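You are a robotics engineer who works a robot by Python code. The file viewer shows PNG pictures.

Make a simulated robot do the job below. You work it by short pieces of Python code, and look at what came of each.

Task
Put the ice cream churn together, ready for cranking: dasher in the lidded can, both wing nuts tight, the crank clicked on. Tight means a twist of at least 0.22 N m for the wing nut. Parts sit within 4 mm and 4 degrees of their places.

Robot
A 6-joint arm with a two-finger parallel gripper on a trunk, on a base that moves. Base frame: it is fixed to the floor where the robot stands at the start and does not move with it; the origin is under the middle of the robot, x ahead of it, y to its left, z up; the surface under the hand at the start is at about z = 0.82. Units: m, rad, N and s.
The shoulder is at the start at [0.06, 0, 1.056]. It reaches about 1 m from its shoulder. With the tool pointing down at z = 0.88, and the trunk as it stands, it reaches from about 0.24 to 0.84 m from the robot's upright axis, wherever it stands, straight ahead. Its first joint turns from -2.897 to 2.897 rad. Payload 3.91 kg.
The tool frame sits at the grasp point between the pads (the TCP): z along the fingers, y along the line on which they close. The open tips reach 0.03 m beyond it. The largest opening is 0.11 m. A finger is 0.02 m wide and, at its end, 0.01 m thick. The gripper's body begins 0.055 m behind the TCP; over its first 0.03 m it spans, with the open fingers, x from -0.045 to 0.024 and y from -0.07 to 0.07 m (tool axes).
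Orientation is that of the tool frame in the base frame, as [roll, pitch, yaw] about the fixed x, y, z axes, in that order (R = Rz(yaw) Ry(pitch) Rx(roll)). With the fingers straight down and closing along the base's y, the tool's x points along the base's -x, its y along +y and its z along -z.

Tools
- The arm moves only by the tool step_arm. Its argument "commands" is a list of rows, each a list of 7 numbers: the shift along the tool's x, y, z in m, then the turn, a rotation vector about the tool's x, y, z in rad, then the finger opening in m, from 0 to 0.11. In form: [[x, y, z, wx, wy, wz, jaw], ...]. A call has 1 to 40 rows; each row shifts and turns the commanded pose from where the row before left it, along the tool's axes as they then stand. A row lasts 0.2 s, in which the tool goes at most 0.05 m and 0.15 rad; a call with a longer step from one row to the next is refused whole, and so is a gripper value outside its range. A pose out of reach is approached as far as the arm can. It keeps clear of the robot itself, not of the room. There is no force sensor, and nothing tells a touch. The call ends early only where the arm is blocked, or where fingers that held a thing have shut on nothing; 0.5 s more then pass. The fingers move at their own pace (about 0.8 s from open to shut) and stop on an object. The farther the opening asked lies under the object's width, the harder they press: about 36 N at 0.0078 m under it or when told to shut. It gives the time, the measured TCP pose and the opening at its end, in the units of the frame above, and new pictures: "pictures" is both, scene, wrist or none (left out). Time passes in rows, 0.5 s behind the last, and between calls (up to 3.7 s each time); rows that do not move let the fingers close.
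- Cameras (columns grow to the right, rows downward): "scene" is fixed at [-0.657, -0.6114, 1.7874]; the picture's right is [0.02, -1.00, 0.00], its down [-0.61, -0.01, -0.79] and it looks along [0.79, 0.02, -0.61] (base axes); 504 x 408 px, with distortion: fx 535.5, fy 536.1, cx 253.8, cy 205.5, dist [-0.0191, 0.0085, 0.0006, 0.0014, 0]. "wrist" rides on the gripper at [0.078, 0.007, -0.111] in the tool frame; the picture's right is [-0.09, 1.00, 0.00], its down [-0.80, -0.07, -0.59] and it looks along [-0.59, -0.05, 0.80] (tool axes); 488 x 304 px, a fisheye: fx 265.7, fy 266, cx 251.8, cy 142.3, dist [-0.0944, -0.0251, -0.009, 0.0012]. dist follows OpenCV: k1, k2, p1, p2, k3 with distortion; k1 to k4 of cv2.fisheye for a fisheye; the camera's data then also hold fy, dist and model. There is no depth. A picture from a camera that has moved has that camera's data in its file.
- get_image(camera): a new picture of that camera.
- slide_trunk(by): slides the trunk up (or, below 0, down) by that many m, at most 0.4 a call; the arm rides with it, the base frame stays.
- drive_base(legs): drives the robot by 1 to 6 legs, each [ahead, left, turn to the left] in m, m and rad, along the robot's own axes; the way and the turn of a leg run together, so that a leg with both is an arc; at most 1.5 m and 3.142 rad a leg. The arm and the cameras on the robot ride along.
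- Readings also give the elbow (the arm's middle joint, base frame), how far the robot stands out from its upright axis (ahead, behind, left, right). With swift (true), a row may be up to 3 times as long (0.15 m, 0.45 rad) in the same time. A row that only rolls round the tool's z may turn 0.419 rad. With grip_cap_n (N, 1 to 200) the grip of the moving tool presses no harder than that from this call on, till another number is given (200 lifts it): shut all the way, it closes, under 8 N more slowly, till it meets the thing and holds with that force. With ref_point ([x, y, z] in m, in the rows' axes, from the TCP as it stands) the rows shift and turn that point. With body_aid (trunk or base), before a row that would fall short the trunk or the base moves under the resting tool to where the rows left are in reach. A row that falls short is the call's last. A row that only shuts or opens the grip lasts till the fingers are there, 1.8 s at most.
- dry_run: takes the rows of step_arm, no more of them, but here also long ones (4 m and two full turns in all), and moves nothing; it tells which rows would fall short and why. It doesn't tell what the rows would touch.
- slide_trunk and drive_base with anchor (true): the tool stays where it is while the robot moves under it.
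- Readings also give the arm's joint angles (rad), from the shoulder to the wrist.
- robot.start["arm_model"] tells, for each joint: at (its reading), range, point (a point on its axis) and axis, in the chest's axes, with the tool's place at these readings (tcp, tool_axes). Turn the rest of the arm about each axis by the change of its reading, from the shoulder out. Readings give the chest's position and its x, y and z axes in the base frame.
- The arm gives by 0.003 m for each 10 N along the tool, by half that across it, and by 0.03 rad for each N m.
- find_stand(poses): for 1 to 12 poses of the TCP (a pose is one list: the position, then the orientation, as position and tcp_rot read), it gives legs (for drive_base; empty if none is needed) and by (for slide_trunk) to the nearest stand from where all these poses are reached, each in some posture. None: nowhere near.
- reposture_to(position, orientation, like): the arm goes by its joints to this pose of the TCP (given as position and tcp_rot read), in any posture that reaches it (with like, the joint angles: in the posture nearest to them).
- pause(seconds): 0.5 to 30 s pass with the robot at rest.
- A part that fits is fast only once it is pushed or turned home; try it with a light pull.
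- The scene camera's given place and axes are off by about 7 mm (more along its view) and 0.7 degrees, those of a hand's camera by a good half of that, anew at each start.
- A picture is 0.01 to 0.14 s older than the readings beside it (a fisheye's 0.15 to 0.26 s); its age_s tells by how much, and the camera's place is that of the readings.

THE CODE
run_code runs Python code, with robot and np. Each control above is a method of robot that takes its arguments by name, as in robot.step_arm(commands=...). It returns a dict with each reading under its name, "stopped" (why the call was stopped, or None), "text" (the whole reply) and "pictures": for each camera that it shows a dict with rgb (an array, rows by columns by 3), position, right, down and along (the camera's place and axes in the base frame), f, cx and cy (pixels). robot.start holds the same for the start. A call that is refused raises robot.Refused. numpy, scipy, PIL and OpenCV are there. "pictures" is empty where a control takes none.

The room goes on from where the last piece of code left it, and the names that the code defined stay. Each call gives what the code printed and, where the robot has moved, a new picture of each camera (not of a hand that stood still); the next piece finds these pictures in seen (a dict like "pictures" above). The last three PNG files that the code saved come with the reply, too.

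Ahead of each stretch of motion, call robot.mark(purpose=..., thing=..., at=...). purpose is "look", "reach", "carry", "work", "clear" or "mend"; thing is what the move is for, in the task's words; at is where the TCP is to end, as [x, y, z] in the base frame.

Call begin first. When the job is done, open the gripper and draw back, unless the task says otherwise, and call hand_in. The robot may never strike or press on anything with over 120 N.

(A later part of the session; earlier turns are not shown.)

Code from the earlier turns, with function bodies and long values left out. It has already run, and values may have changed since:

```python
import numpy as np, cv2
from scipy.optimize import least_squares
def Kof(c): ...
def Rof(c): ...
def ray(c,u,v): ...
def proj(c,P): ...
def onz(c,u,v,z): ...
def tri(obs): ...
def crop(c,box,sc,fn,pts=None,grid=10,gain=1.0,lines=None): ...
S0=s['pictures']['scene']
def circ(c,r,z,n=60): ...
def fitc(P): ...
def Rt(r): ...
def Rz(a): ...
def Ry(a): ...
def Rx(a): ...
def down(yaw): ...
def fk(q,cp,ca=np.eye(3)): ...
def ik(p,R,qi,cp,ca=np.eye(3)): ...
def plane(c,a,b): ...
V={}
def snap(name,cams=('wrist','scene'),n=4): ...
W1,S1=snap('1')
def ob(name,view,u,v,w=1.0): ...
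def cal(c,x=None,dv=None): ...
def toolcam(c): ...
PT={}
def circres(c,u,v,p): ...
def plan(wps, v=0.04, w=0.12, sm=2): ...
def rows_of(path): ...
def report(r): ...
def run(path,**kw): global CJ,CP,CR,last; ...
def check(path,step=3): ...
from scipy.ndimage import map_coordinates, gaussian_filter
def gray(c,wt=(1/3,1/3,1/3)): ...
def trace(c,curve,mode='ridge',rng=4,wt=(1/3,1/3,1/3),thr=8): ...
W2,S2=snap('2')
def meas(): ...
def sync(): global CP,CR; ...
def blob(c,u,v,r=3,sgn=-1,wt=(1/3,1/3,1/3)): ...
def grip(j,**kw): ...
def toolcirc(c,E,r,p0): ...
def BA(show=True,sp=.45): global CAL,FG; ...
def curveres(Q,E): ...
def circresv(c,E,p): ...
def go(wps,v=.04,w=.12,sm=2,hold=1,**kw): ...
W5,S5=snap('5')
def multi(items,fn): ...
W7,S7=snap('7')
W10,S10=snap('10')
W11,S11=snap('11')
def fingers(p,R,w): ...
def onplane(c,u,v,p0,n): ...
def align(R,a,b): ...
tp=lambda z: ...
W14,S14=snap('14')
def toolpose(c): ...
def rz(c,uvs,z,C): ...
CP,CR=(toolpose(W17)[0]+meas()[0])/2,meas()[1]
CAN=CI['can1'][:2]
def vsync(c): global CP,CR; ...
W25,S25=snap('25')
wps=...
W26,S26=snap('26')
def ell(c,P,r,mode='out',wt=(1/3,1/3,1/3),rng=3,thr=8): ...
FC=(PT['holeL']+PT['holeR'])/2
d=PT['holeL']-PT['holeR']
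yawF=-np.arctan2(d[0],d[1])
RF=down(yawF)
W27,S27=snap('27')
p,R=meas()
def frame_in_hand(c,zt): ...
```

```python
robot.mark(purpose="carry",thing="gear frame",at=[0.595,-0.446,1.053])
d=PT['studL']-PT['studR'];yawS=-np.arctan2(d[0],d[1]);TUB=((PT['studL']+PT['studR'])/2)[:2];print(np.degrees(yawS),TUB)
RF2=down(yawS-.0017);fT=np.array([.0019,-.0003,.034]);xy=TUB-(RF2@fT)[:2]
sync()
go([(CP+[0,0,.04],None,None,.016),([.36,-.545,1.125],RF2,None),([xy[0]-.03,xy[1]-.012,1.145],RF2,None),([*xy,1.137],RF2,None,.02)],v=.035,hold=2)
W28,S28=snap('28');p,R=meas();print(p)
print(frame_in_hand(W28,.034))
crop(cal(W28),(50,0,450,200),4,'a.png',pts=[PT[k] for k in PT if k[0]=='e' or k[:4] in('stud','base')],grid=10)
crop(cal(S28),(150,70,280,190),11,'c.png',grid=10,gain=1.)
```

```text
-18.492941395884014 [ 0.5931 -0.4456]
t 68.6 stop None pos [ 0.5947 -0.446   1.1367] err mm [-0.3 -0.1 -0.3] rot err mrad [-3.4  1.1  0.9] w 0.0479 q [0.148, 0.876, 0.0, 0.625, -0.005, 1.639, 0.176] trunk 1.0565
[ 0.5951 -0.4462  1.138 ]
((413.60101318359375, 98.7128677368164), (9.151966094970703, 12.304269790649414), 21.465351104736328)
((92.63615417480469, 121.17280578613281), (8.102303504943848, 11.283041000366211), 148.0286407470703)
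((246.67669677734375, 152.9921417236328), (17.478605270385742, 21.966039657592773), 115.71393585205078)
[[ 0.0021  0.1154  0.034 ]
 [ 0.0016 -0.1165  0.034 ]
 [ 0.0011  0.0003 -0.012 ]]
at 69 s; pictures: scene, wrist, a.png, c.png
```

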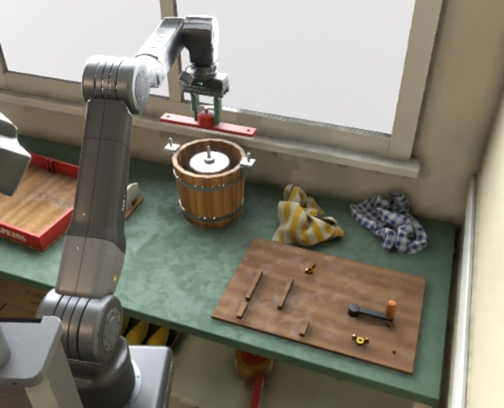

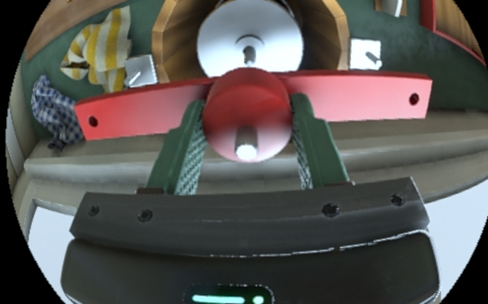

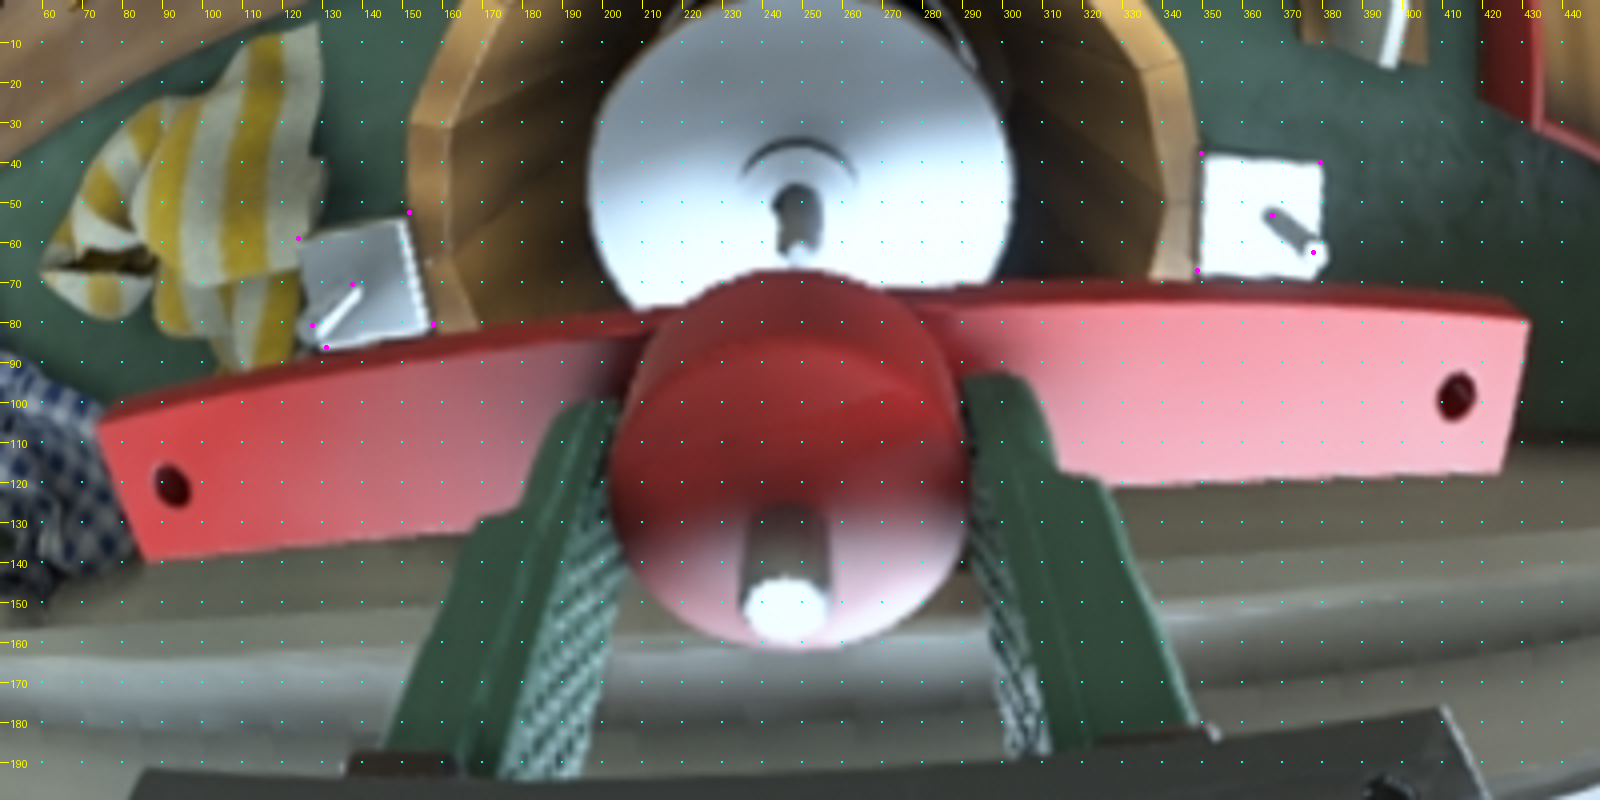

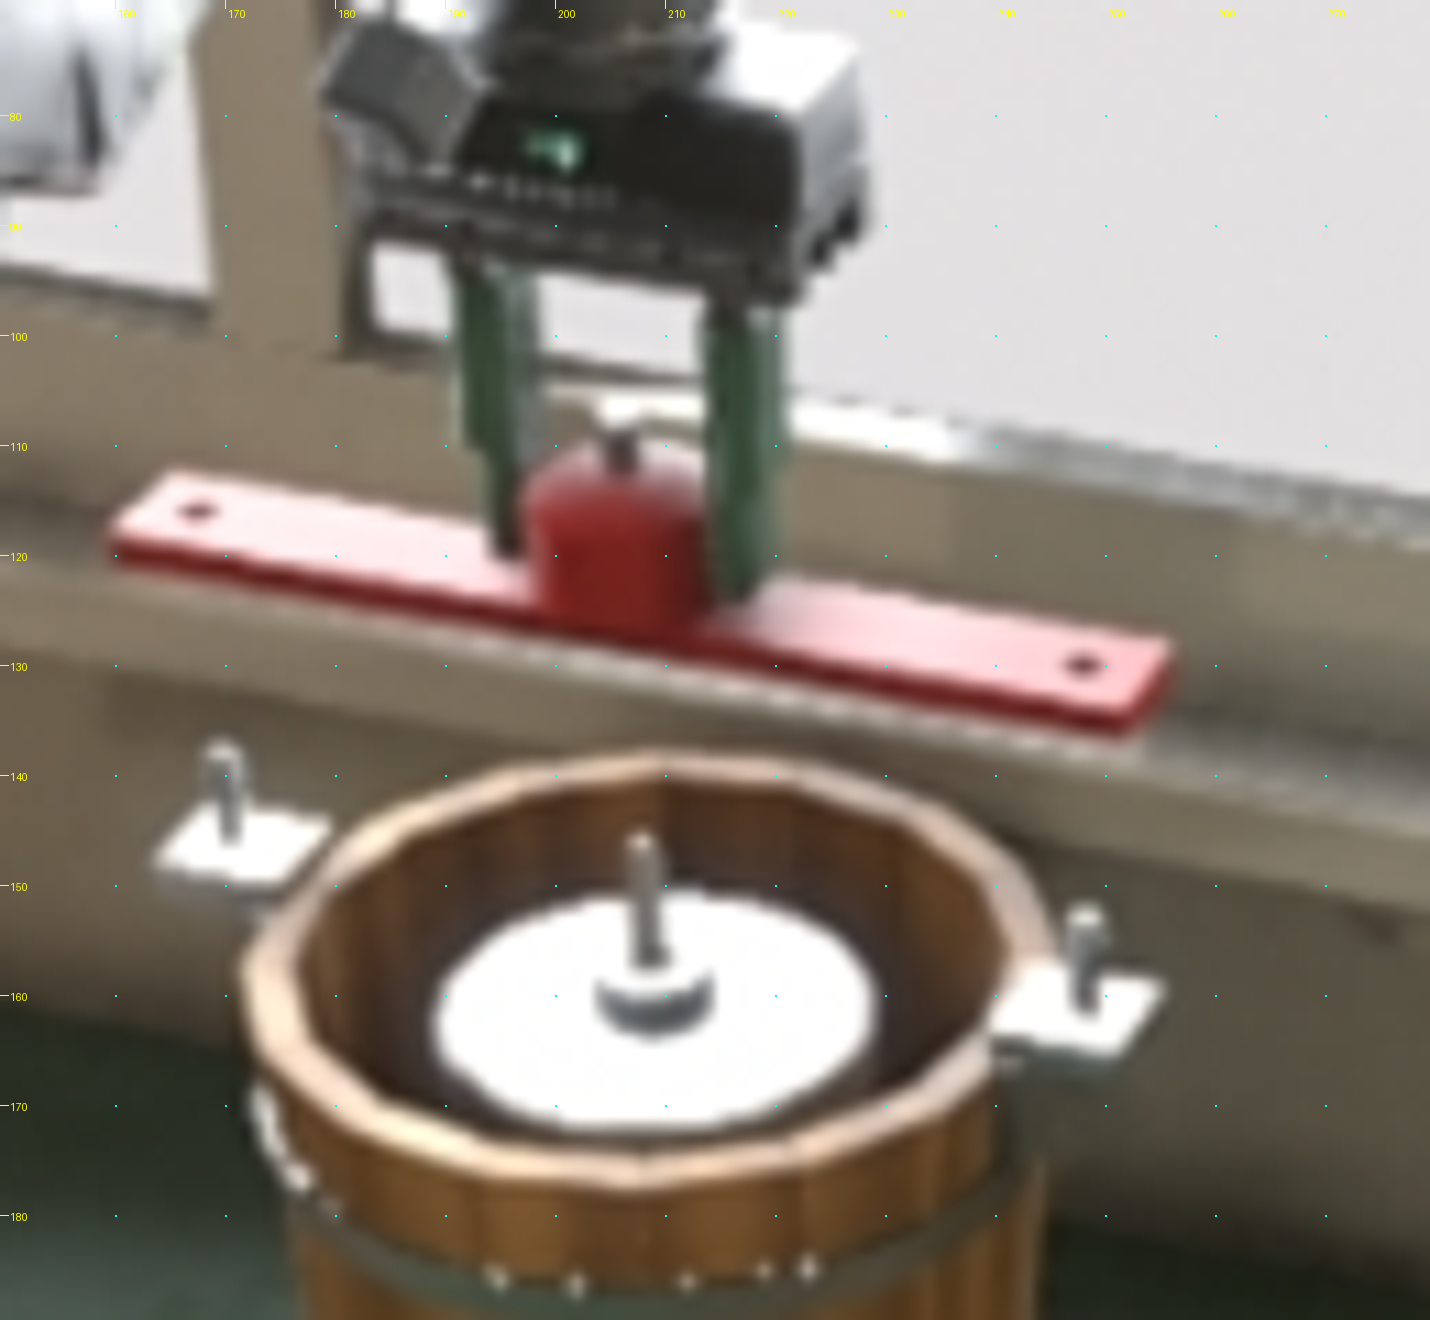

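```python
def tubsegs(m):
    cx,cy,yw,ri,ro,zr,ze,e0,e1,eh=m;S=[];Rw=Rz(yw);C=np.array([cx,cy,0])
    for k in range(16):
        for r_ in(ri,ro):
            a,b=k*np.pi/8,(k+1)*np.pi/8
            S.append((C+Rw@[r_*np.cos(a),r_*np.sin(a),zr],C+Rw@[r_*np.cos(b),r_*np.sin(b),zr]))
    for sy in(1,-1):
        q=[C+Rw@[x,sy*y,ze] for x,y in[(-eh,e0),(-eh,e1),(eh,e1),(eh,e0)]]
        S+=[(q[i],q[(i+1)%4]) for i in range(4)]
    return np.array(S)
FR=np.array([.2,.4,.6,.8])
def samples(S): 
    P=(S[:,0,None]*(1-FR)[None,:,None]+S[:,1,None]*FR[None,:,None]).reshape(-1,3);T=np.repeat(S[:,1]-S[:,0],len(FR),0);return P,T*.01
def occl(c):
    a=c['rgb'].astype(float);m=((a[...,0]>1.12*a[...,1])&(a[...,2]>.93*a[...,1])&(a[...,0]-a[...,1]>22)).astype(np.uint8)
    tc=cal(toolcam(c));w=c['w']/2
    for sy in(1,-1):
        Q=proj(tc,[[x,sy*y,z] for x in(-.01,.01) for y,z in((w,.03),(w+.012,.03),(w+.019,.008),(w,-.055),(w+.019,-.055))]);cv2.fillConvexPoly(m,cv2.convexHull(Q.astype(np.int32)),1)
    cv2.fillConvexPoly(m,np.array([[82,185],[415,170],[440,304],[50,304]],np.int32),1)
    return cv2.dilate(m,np.ones((9,9),np.uint8))
def findedges(c,cc,S,rng=3,thr=14):
    P,T=samples(S);Q=proj(cc,P);D=proj(cc,P+T)-Q;D/=np.linalg.norm(D,axis=1)[:,None];N=np.c_[D[:,1],-D[:,0]]
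    g=gray(c);m=occl(c);ss=np.arange(-rng,rng+.01,.1);out=[]
    ang=np.arccos(((P-cc['position'])@cc['along'])/np.linalg.norm(P-cc['position'],axis=1))
    from scipy.ndimage import spline_filter;gs=spline_filter(g)
    for i,(q,n,t) in enumerate(zip(Q,N,D)):
        if ang[i]>1.05 or not(4<q[0]<483 and 4<q[1]<299) or m[int(q[1]),int(q[0])]: continue
        sam=lambda d:np.mean([map_coordinates(gs,[q[1]+(ss+d)*n[1]+e*t[1],q[0]+(ss+d)*n[0]+e*t[0]],order=3,prefilter=False,mode='mirror') for e in(-1.5,0,1.5)],0)
        sc=abs(sam(.7)-sam(-.7));j=sc.argmax()
        if sc[j]>thr and 0<j<len(ss)-1: out.append((i,*(q+ss[j]*n),*n))
    return np.array(out)
def edgeres(cc,S,F):
    P,_=samples(S);return ((proj(cc,P[F[:,0].astype(int)])-F[:,1:3])*F[:,3:5]).sum(1)
for z in(.992,.996,1.): print(z,rz(W7,[(428,90.5),(403,21.5),(70.5,112),(82,47.5)],z,TUB),rz(W7,[(444,83.5),(56.5,108)],z,TUB),rz(W14,[(379.5,23),(105.5,38.5)],z,TUB),rz(W5,[(351,29.5),(375.5,36.5)],z,TUB))
print({k:np.round(Rz(yawS).T@(PT[k]-np.r_[TUB,0]),4) for k in PT if k[0]=='e'})
```

```text
0.992 [0.0949 0.0934 0.096  0.0938] [0.1082 0.1085] [0.0867 0.088 ] [0.0872 0.0897]
0.996 [0.0923 0.0919 0.0928 0.0918] [0.105  0.1047] [0.0881 0.0891] [0.088  0.0897]
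1.0 [0.0897 0.0903 0.0896 0.0898] [0.1019 0.101 ] [0.0898 0.0906] [0.0888 0.0898]
{'eLni': array([-0.0155,  0.0958,  1.0097]), 'eLno': array([-0.0157,  0.1295,  1.0099]), 'eLfi': array([0.0154, 0.0958, 1.01  ]), 'eRni': array([-0.0159, -0.0954,  1.0099]), 'eRno': array([-0.0161, -0.1292,  1.0099]), 'eRfi': array([ 0.0151, -0.0955,  1.01  ]), 'eRfo': array([ 0.0165, -0.129 ,  1.0099])}
at 69 s; pictures: none, as the robot has not moved
```

```python
TM=np.array([*TUB,yawS,.0898,.1015,1.,1.0099,.0955,.1294,.0157])
SG=np.r_[[.0006]*3,[.0015]*3]
vs=['W6','W7','W9','W14','W19','W20','W22','W25','W28'];fixed=['W6','W7','W14','W19']
DV={v:V[v].get('dv',np.zeros(6)).copy() for v in vs};DV0={v:DV[v].copy() for v in vs}
for it in range(2):
    Fs={v:findedges(V[v],cal(V[v],dv=DV[v]),tubsegs(TM),rng=3.5-1.5*it) for v in vs}
    def f(x):
        S=tubsegs(x[:10]);r=[]
        for i,v in enumerate(vs):
            d=x[10+6*i:16+6*i];r+=[edgeres(cal(V[v],dv=d),S,Fs[v])/.6,(d-DV0[v])/SG*(2 if v in fixed else 1)]
        return np.concatenate(r)
    o=least_squares(f,np.r_[TM,np.ravel([DV[v] for v in vs])],x_scale=.001,loss='soft_l1');TM=o.x[:10]
    for i,v in enumerate(vs):DV[v]=o.x[10+6*i:16+6*i]
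print(TM,np.degrees(TM[2]))
for v in vs: e=edgeres(cal(V[v],dv=DV[v]),tubsegs(TM),Fs[v]);print(v,len(e),'%.2f'%np.median(abs(e)),np.round(DV[v]*1000,1),np.round(DV0[v]*1000,1))
def locate(c):
    d=np.zeros(6);S=tubsegs(TM)
    for rng in(4,2):
        F=findedges(c,cal(c,dv=d),S,rng=rng)
        o=least_squares(lambda x:np.r_[edgeres(cal(c,dv=x),S,F)/.6,x/SG],d,x_scale=.001,loss='soft_l1');d=o.x
    c['dv']=d;print('located',len(F),'med %.2f'%np.median(abs(o.fun[:-6])*.6),np.round(d*1000,1));return toolpose(c)
p,R=locate(W28);H=frame_in_hand(W28,.034)
SL,SR=[np.r_[TM[:2],1.036]+Rz(TM[2])@[0,sy*.1158,0] for sy in(1,-1)]
print(p,SL,SR,PT['studL'],PT['studR']);print('holes',p+R@H[0],p+R@H[1])
print('tri',tri([(cal(W28),413.6,98.7),(cal(S28),*blob(S28,167.5,116,2))]),tri([(cal(W28),92.6,121.2),(cal(S28),*blob(S28,248,130,2))]))
print('shaft',tri([(cal(W28),249.2,63.7),(cal(S28),207.7,146)]),onz(cal(W28),378.3,63.3,1.036))
crop(cal(W28),(100,0,400,110),5,'a.png',lines=list(tubsegs(TM)),pts=[SL,SR],grid=0)
```

```text
[ 0.5928 -0.4455 -0.3265  0.0897  0.1017  0.9999  1.0099  0.0956  0.1296  0.0156] -18.706618649353455
W6 71 0.23 [ 0.4 -0.1 -1.2  0.8  0.6  0.9] [ 0.4 -0.  -0.6  0.5  0.9  0.5]
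W7 65 0.21 [-0.2  0.4  0.2 -0.6 -0.1 -0.6] [-0.   0.4  0.2 -0.5 -0.1 -0.3]
W9 60 0.21 [-0.4 -0.5 -0.7  0.1 -0.9 -4.4] [-0.6 -0.4 -0.6  0.2 -0.5 -0.1]
W14 113 0.20 [ 0.4  0.2  1.6 -0.4  0.4  0.2] [ 0.4  0.4  1.4 -0.1  0.2  0.4]
W19 73 0.08 [ 0.4  0.2  0.1 -0.3  0.4  0. ] [ 0.2  0.2 -0.  -0.3  0.3  0.1]
W20 80 0.22 [ 0.5  0.3 -1.  -0.5  1.   2.2] [0. 0. 0. 0. 0. 0.]
W22 88 0.19 [-0.9  0.1 -2.6 -0.1 -0.5  0.2] [0. 0. 0. 0. 0. 0.]
W25 75 0.16 [-0.1  0.6  1.4 -0.8  0.  -0.3] [0. 0. 0. 0. 0. 0.]
W28 57 0.16 [ 0.2 -1.3  1.5  0.6 -0.   0.9] [0. 0. 0. 0. 0. 0.]
located 57 med 0.18 [ 0.2 -1.3  1.5  0.6 -0.   0.8]
((413.60101318359375, 98.7128677368164), (9.151966094970703, 12.304269790649414), 21.465351104736328)
((92.63615417480469, 121.17280578613281), (8.102303504943848, 11.283041000366211), 148.0286407470703)
((246.67669677734375, 152.9921417236328), (17.478605270385742, 21.966039657592773), 115.71393585205078)
[ 0.5954 -0.4461  1.1373] [ 0.6299 -0.3358  1.036 ] [ 0.5556 -0.5551  1.036 ] [ 0.6298 -0.3357  1.0361] [ 0.5564 -0.5554  1.036 ]
holes [ 0.6303 -0.3361  1.103 ] [ 0.5566 -0.556   1.1035]
tri (array([ 0.6306, -0.3361,  1.1025]), [array([-0.2, -0. ]), array([-0.1, -0. ])]) (array([ 0.5566, -0.5555,  1.1043]), [array([-0.1,  0.2]), array([-0. ,  0.1])])
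shaft (array([ 0.5924, -0.4452,  1.0337]), [array([ 0.6, -0.5]), array([ 0.2, -0.1])]) [ 0.6297 -0.3359  1.036 ]
at 69 s; pictures: a.png
```

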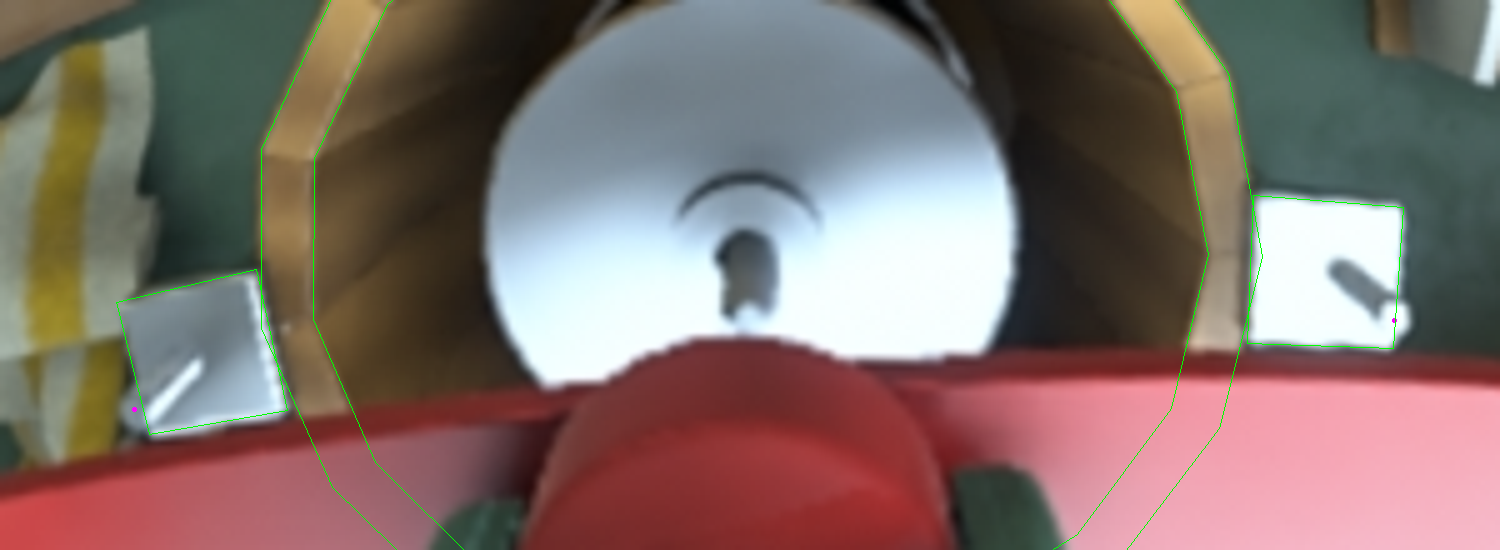

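```python
SL=(SL+PT['studL'])/2;SR=(SR+PT['studR'])/2
def framecorr(p,R,H):
    a,b=p+R@H[0],p+R@H[1];e=((SL+SR)-(a+b))[:2]/2;ang=lambda d:np.arctan2(d[1],d[0])
    print('hole errs mm',np.round(1000*(a-SL),1),np.round(1000*(b-SR),1));return e,ang(SL-SR)-ang(a-b)
e,da=framecorr(p,R,H);print(e,da)
go([(CP+[*e,1.085-p[2]],Rz(da)@CR,None,.016)],hold=2)
W29,S29=snap('29');p,R=locate(W29);H=frame_in_hand(W29,.034);print(p,framecorr(p,R,H))
crop(cal(W29),(50,0,450,200),4,'a.png',lines=list(tubsegs(TM)),pts=[SL,SR],grid=0)
crop(cal(S29),(150,90,280,190),11,'c.png',grid=10,lines=[[SL,SL+[0,0,.015]],[SR,SR+[0,0,.015]]])
```

```text
hole errs mm [ 0.5 -0.4 67. ] [ 0.6 -0.7 67.5]
[-0.0006  0.0005] -0.0011445210519172022
t 70.4 stop None pos [ 0.5956 -0.4458  1.0854] err mm [ 1.2 -0.5  0.7] rot err mrad [-3.4  1.1  2. ] w 0.0479 q [0.148, 0.895, 0.0, 0.737, -0.005, 1.508, 0.178] trunk 1.0565
located 46 med 0.24 [ 0.7 -0.1 -0.6  0.   0.5  1.1]
((413.597900390625, 98.6658935546875), (9.155885696411133, 12.448779106140137), 21.083627700805664)
((92.61609649658203, 121.16612243652344), (8.143203735351562, 11.34221363067627), 148.47503662109375)
((245.9033660888672, 151.9296875), (15.895597457885742, 20.02517318725586), 90.1922836303711)
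hole errs mm [-0.7 -0.  14.1] [-0.5 -0.4 15.5]
[ 0.5943 -0.4456  1.0848] (array([0.0006, 0.0002]), np.float64(-0.0012676892429559494))
at 70 s; pictures: scene, wrist, a.png, c.png
```

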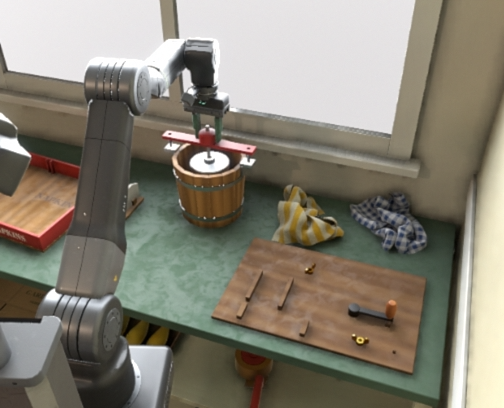

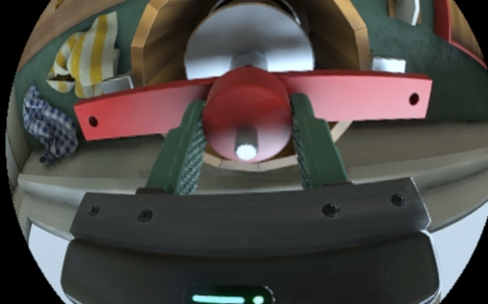

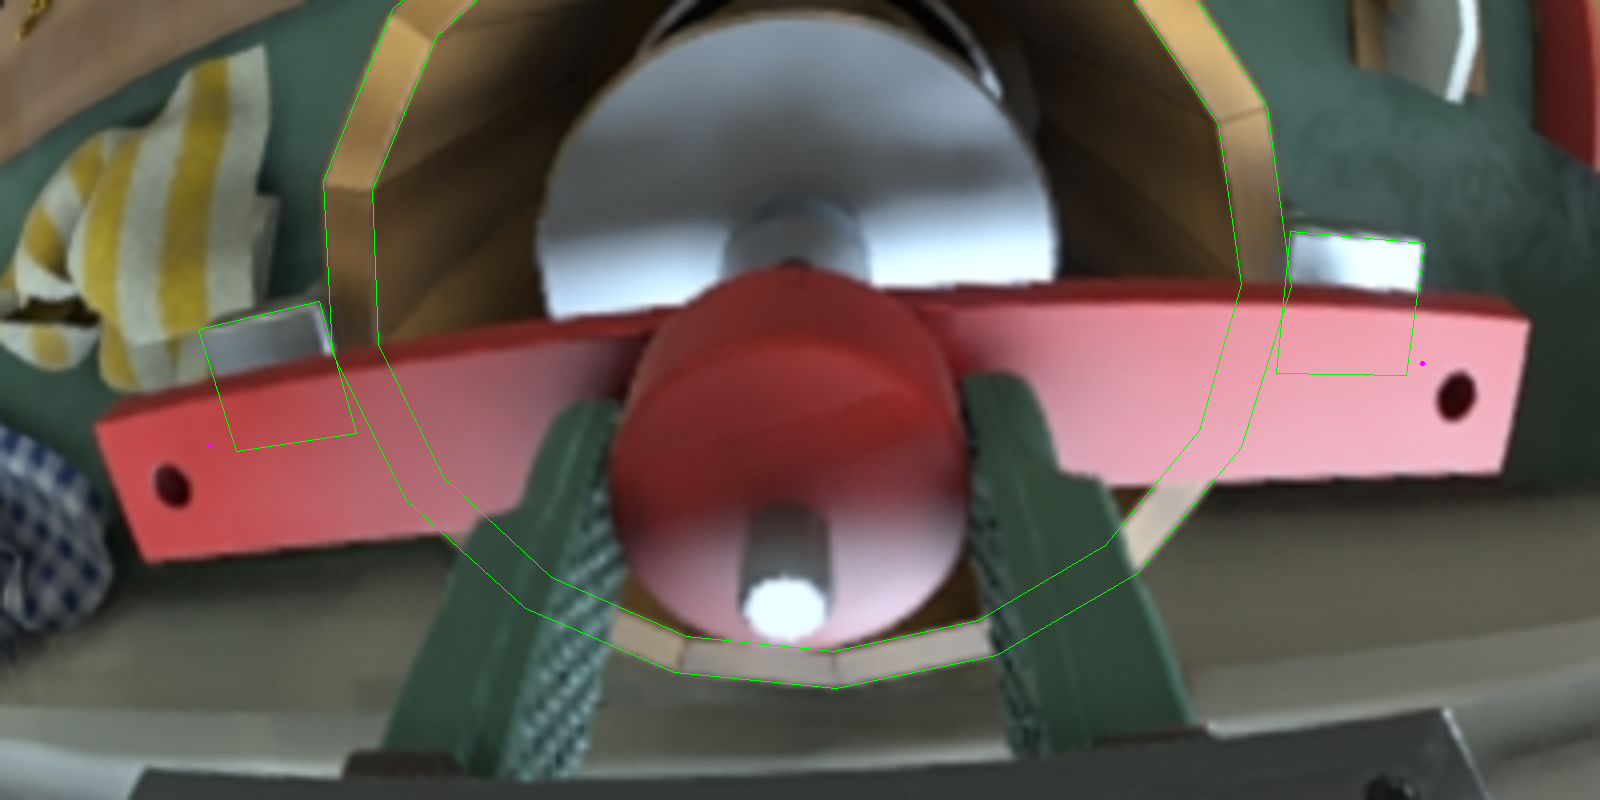

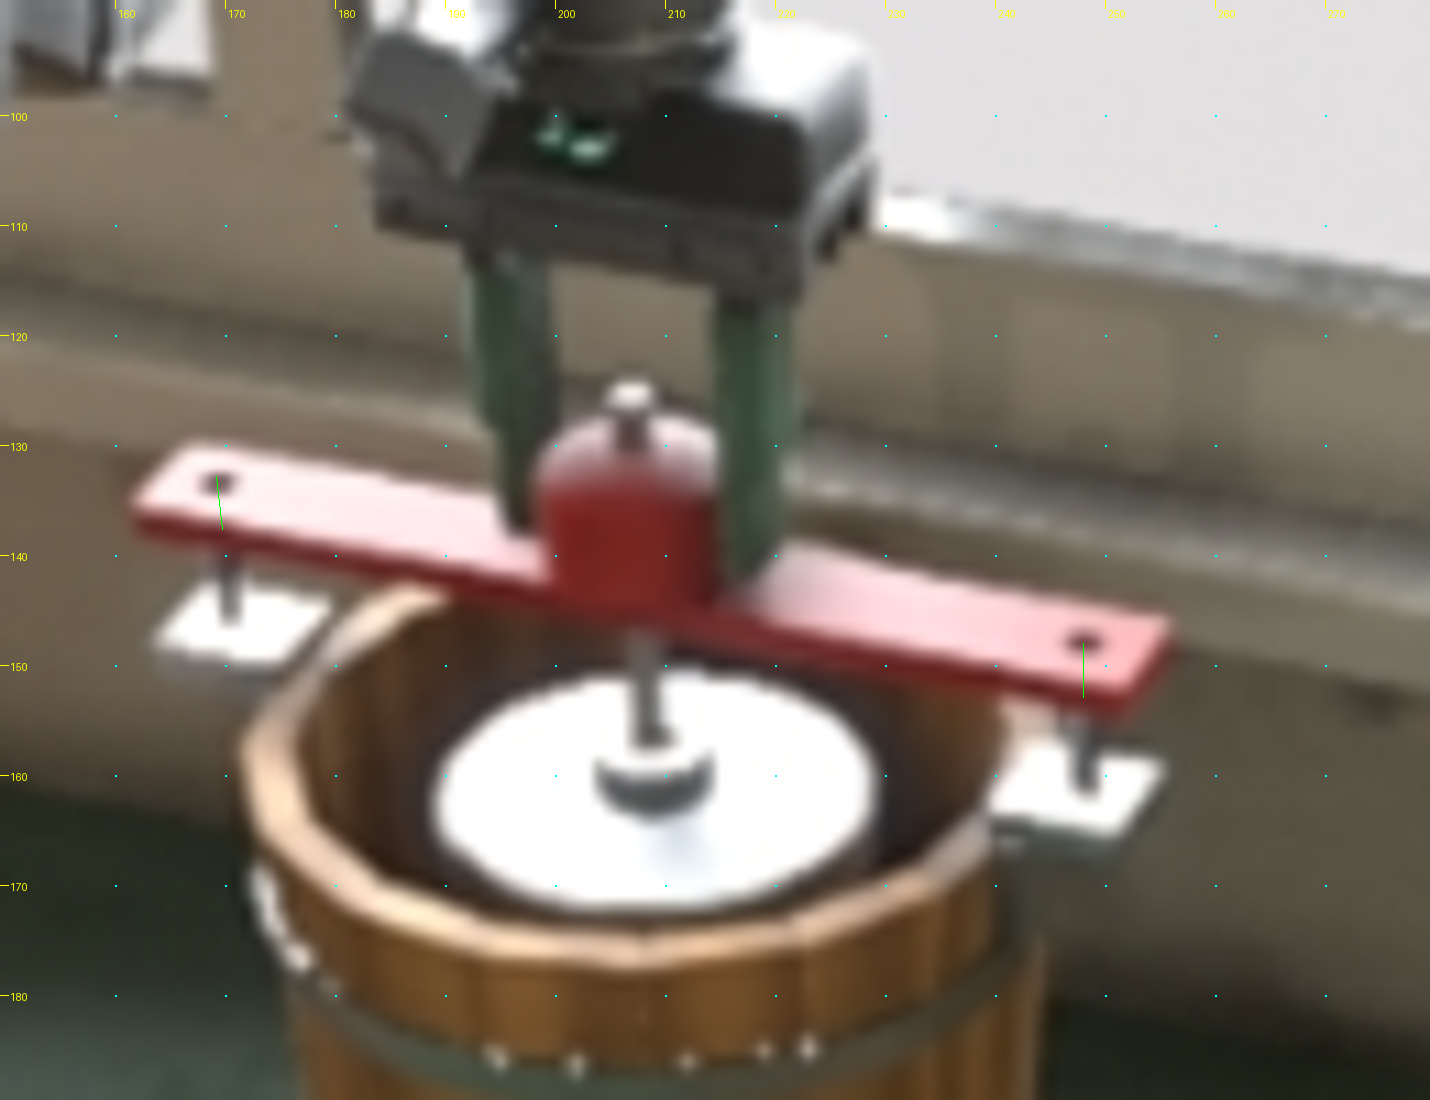

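```python
go([(CP+[.0003,.0001,1.068-p[2]],None,None,.005)],sm=1,hold=1)
W30,S30=snap('30');p,R=locate(W30);print(p)
crop(cal(W30),(50,0,450,200),4,'a.png',pts=[SL,SR],grid=0)
```

```text
t 71.7 stop None pos [ 0.5956 -0.4458  1.0681] err mm [ 0.9 -0.6  0.2] rot err mrad [-3.4  1.1  2. ] w 0.0479 q [0.148, 0.906, 0.0, 0.764, -0.005, 1.471, 0.178] trunk 1.0565
located 40 med 0.14 [ 0.8 -1.  -0.7  0.5  1.1  0.2]
[ 0.5944 -0.4463  1.0695]
at 72 s; pictures: scene, wrist, a.png
```

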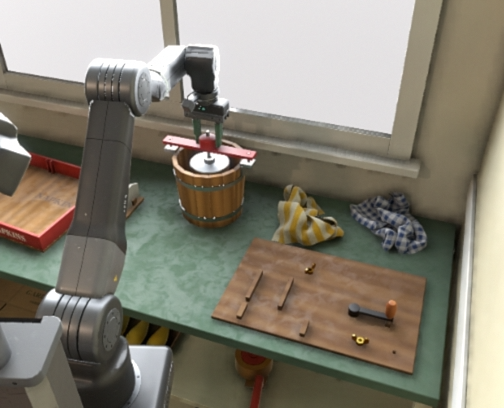

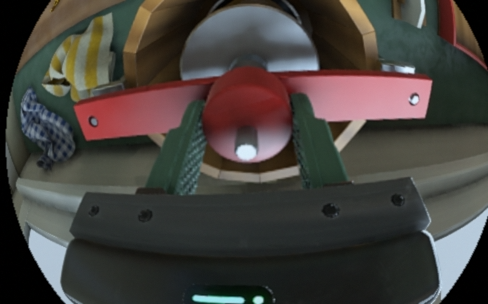

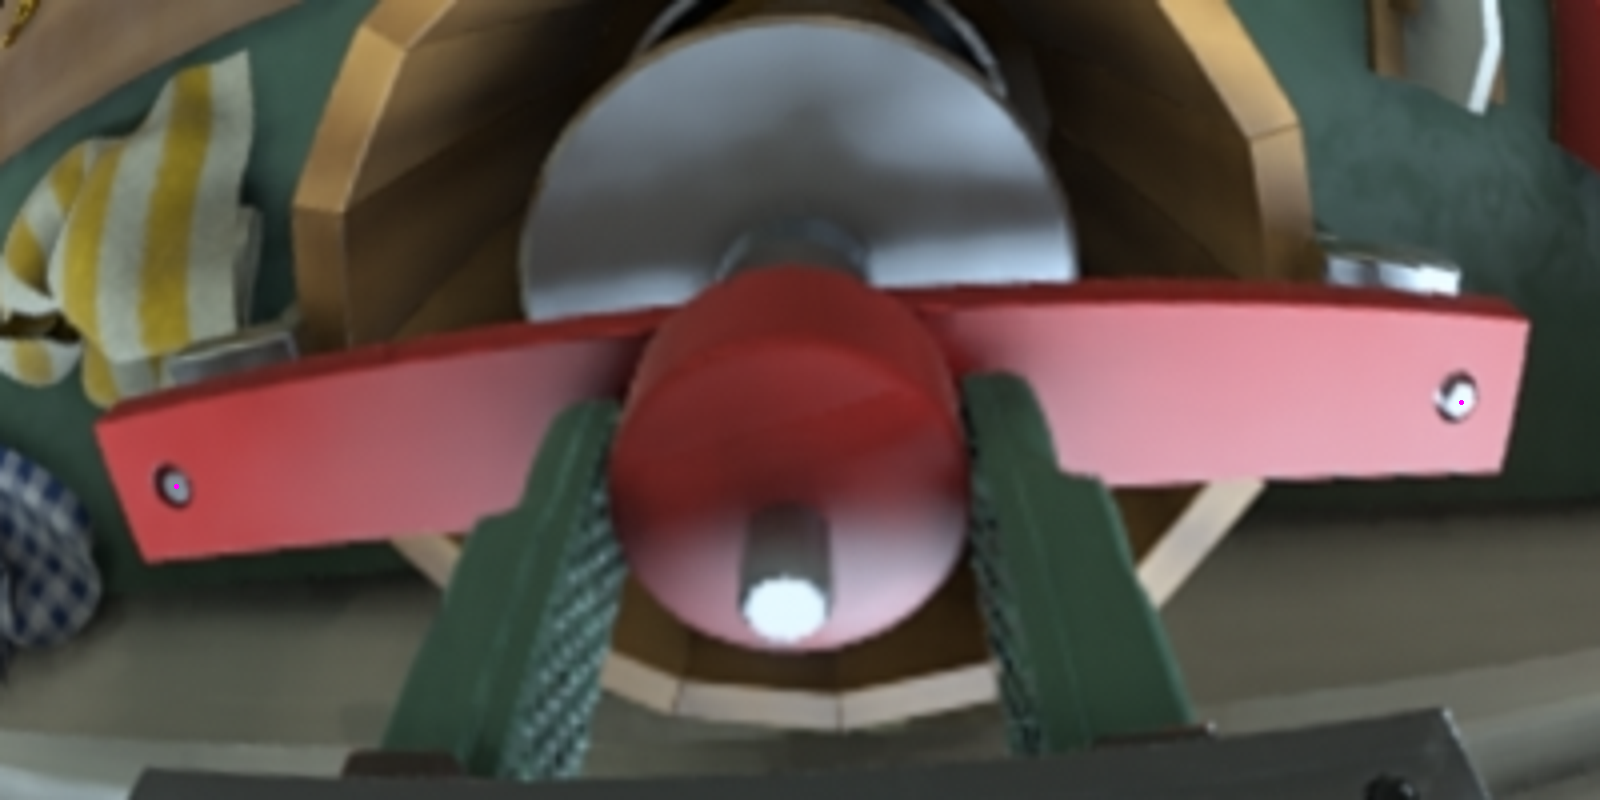

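```python
go([([CP[0],CP[1],1.0495],None,None,.006)],sm=1,hold=1)
W31,S31=snap('31');p,R=locate(W31);print(p)
crop(cal(W31),(50,0,450,200),4,'a.png',pts=[SL,SR],grid=0)
crop(cal(S31),(150,90,280,190),11,'c.png',grid=10)
```

```text
t 73.0 stop None pos [ 0.5954 -0.4466  1.0531] err mm [ 0.7 -1.4  3.6] rot err mrad [ 0.6 -0.2  2. ] w 0.0479 q [0.152, 0.916, 0.0, 0.787, 0.003, 1.435, 0.171] trunk 1.0563
located 29 med 0.12 [ 1.1 -0.6 -0.2  0.5  0.9  0.4]
[ 0.5939 -0.4462  1.0537]
at 73 s; pictures: scene, wrist, a.png, c.png
```

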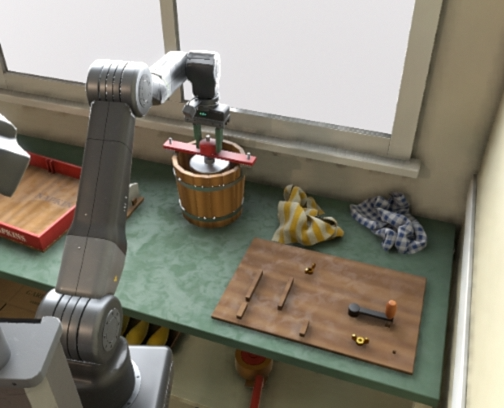

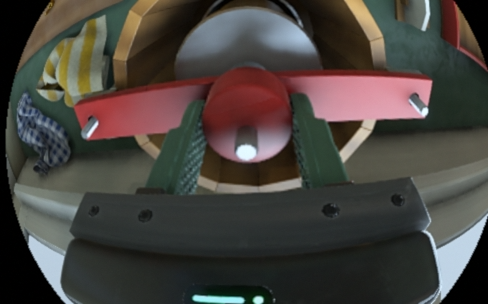

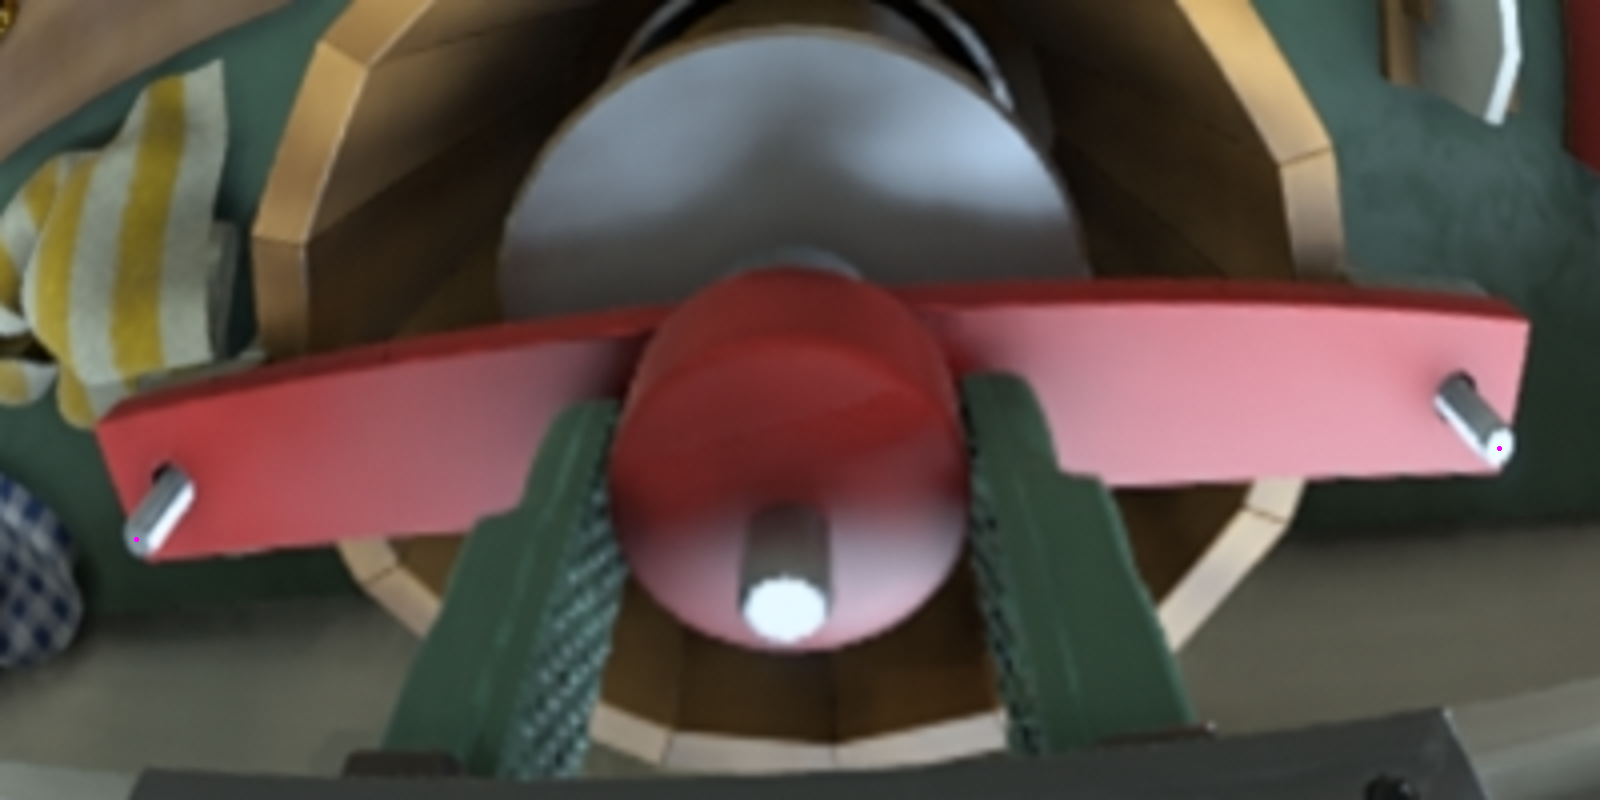

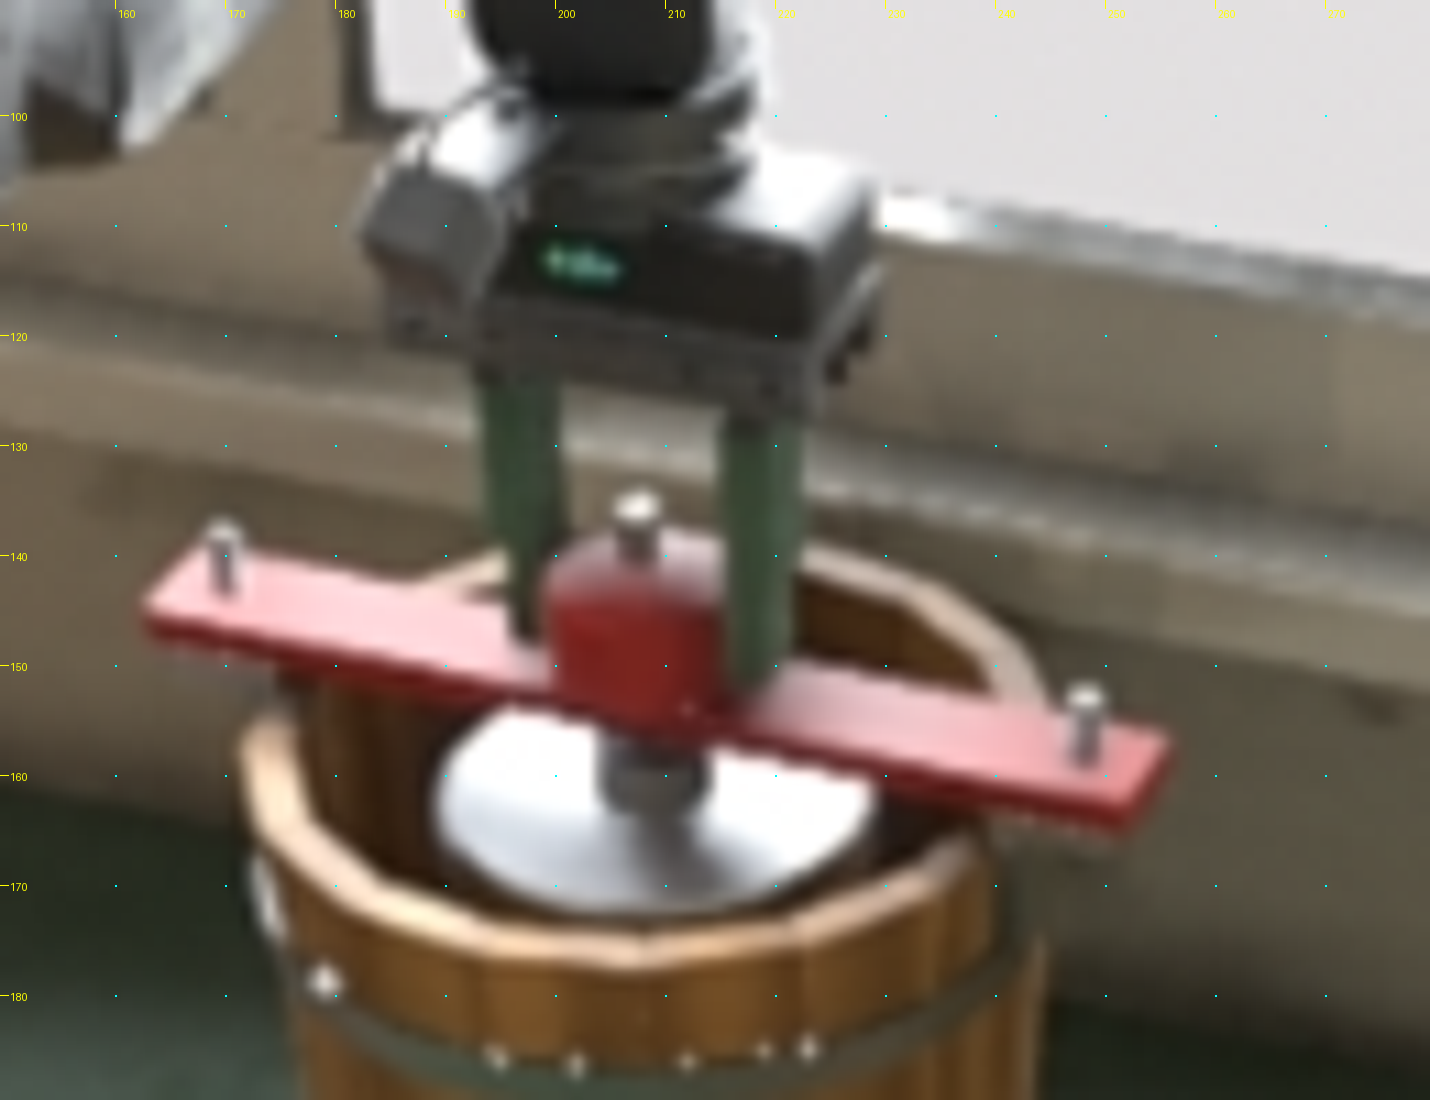

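```python
robot.mark(purpose="clear",thing="gear frame",at=[0.595,-0.446,1.12])
run([(CP+[0,0,.0033],CR,.035),(CP+[0,0,.0033],CR,.07)])
W32,S32=snap('32');p,R=locate(W32);print(p)
wa=tri([(cal(W2),175,19),(cal(W10),351.5,91.7),(cal(W11),380.5,86.8),(cal(S0),306,268.8)]);wb=tri([(cal(W2),168.6,41.3),(cal(W10),381.5,105.3),(cal(W11),416,106),(cal(S0),313.4,263.8)])
print(wa,wb,(wa[0]+wb[0])/2,PT['nutA']);d=wb[0]-wa[0];yawA=np.arctan2(d[1],d[0]);print(np.degrees(yawA),np.linalg.norm(d))
wa=tri([(cal(W1),172.2,50.5),(cal(S0),353.3,334.7),(cal(W26),82.5,98.5)]);wb=tri([(cal(W1),157.7,49),(cal(S0),366,337.8),(cal(W26),67.3,102.5)])
print(wa,wb,(wa[0]+wb[0])/2,PT['nutB']);d=wa[0]-wb[0];yawB=np.arctan2(d[1],d[0]);print(np.degrees(yawB),np.linalg.norm(d))
NA=PT['nutA']
crop(cal(W11),(360,75,430,130),20,'a.png',lines=[circ(NA,.008,NA[2]),circ(NA,.008,.8283),circ(NA,.004,NA[2])],gain=1.4)
crop(cal(W32),(50,0,450,200),4,'b.png',pts=[SL,SR],grid=0)
```

```text
t 73.7 stop None pos [ 0.5958 -0.4464  1.053 ] err mm [ 1.1 -1.2  0.2] rot err mrad [-5.  -0.4 -5. ] w 0.0697 q [0.15, 0.916, 0.0, 0.791, -0.003, 1.433, 0.18] trunk 1.0561
located 26 med 0.13 [ 1.5 -0.3 -0.6  0.3  0.9  0.3]
[ 0.5942 -0.4459  1.0535]
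(array([ 0.3126, -0.7066,  0.8518]), [array([-0.7,  1.2]), array([-1.3, -0.3]), array([-0.1, -0.1]), array([-0.3,  0.1])]) (array([ 0.3353, -0.7272,  0.8496]), [array([ 0.4, -0.3]), array([-0.8,  0.6]), array([0.3, 0.6]), array([ 0. , -0.4])]) [ 0.324  -0.7169  0.8507] [ 0.3239 -0.7175  0.8411]
-42.24503732478652 0.030761083843304483
(array([ 0.113 , -0.8003,  0.8476]), [array([-0.4,  0.3]), array([-0.3,  0.2]), array([-0.1,  0. ])]) (array([ 0.104 , -0.8268,  0.849 ]), [array([-0.2,  0.1]), array([-0.3,  0.3]), array([-0.1,  0.4])]) [ 0.1085 -0.8136  0.8483] [ 0.1074 -0.815   0.8384]
71.36157407074268 0.02803604453385006
at 74 s; pictures: scene, wrist, a.png, b.png
```

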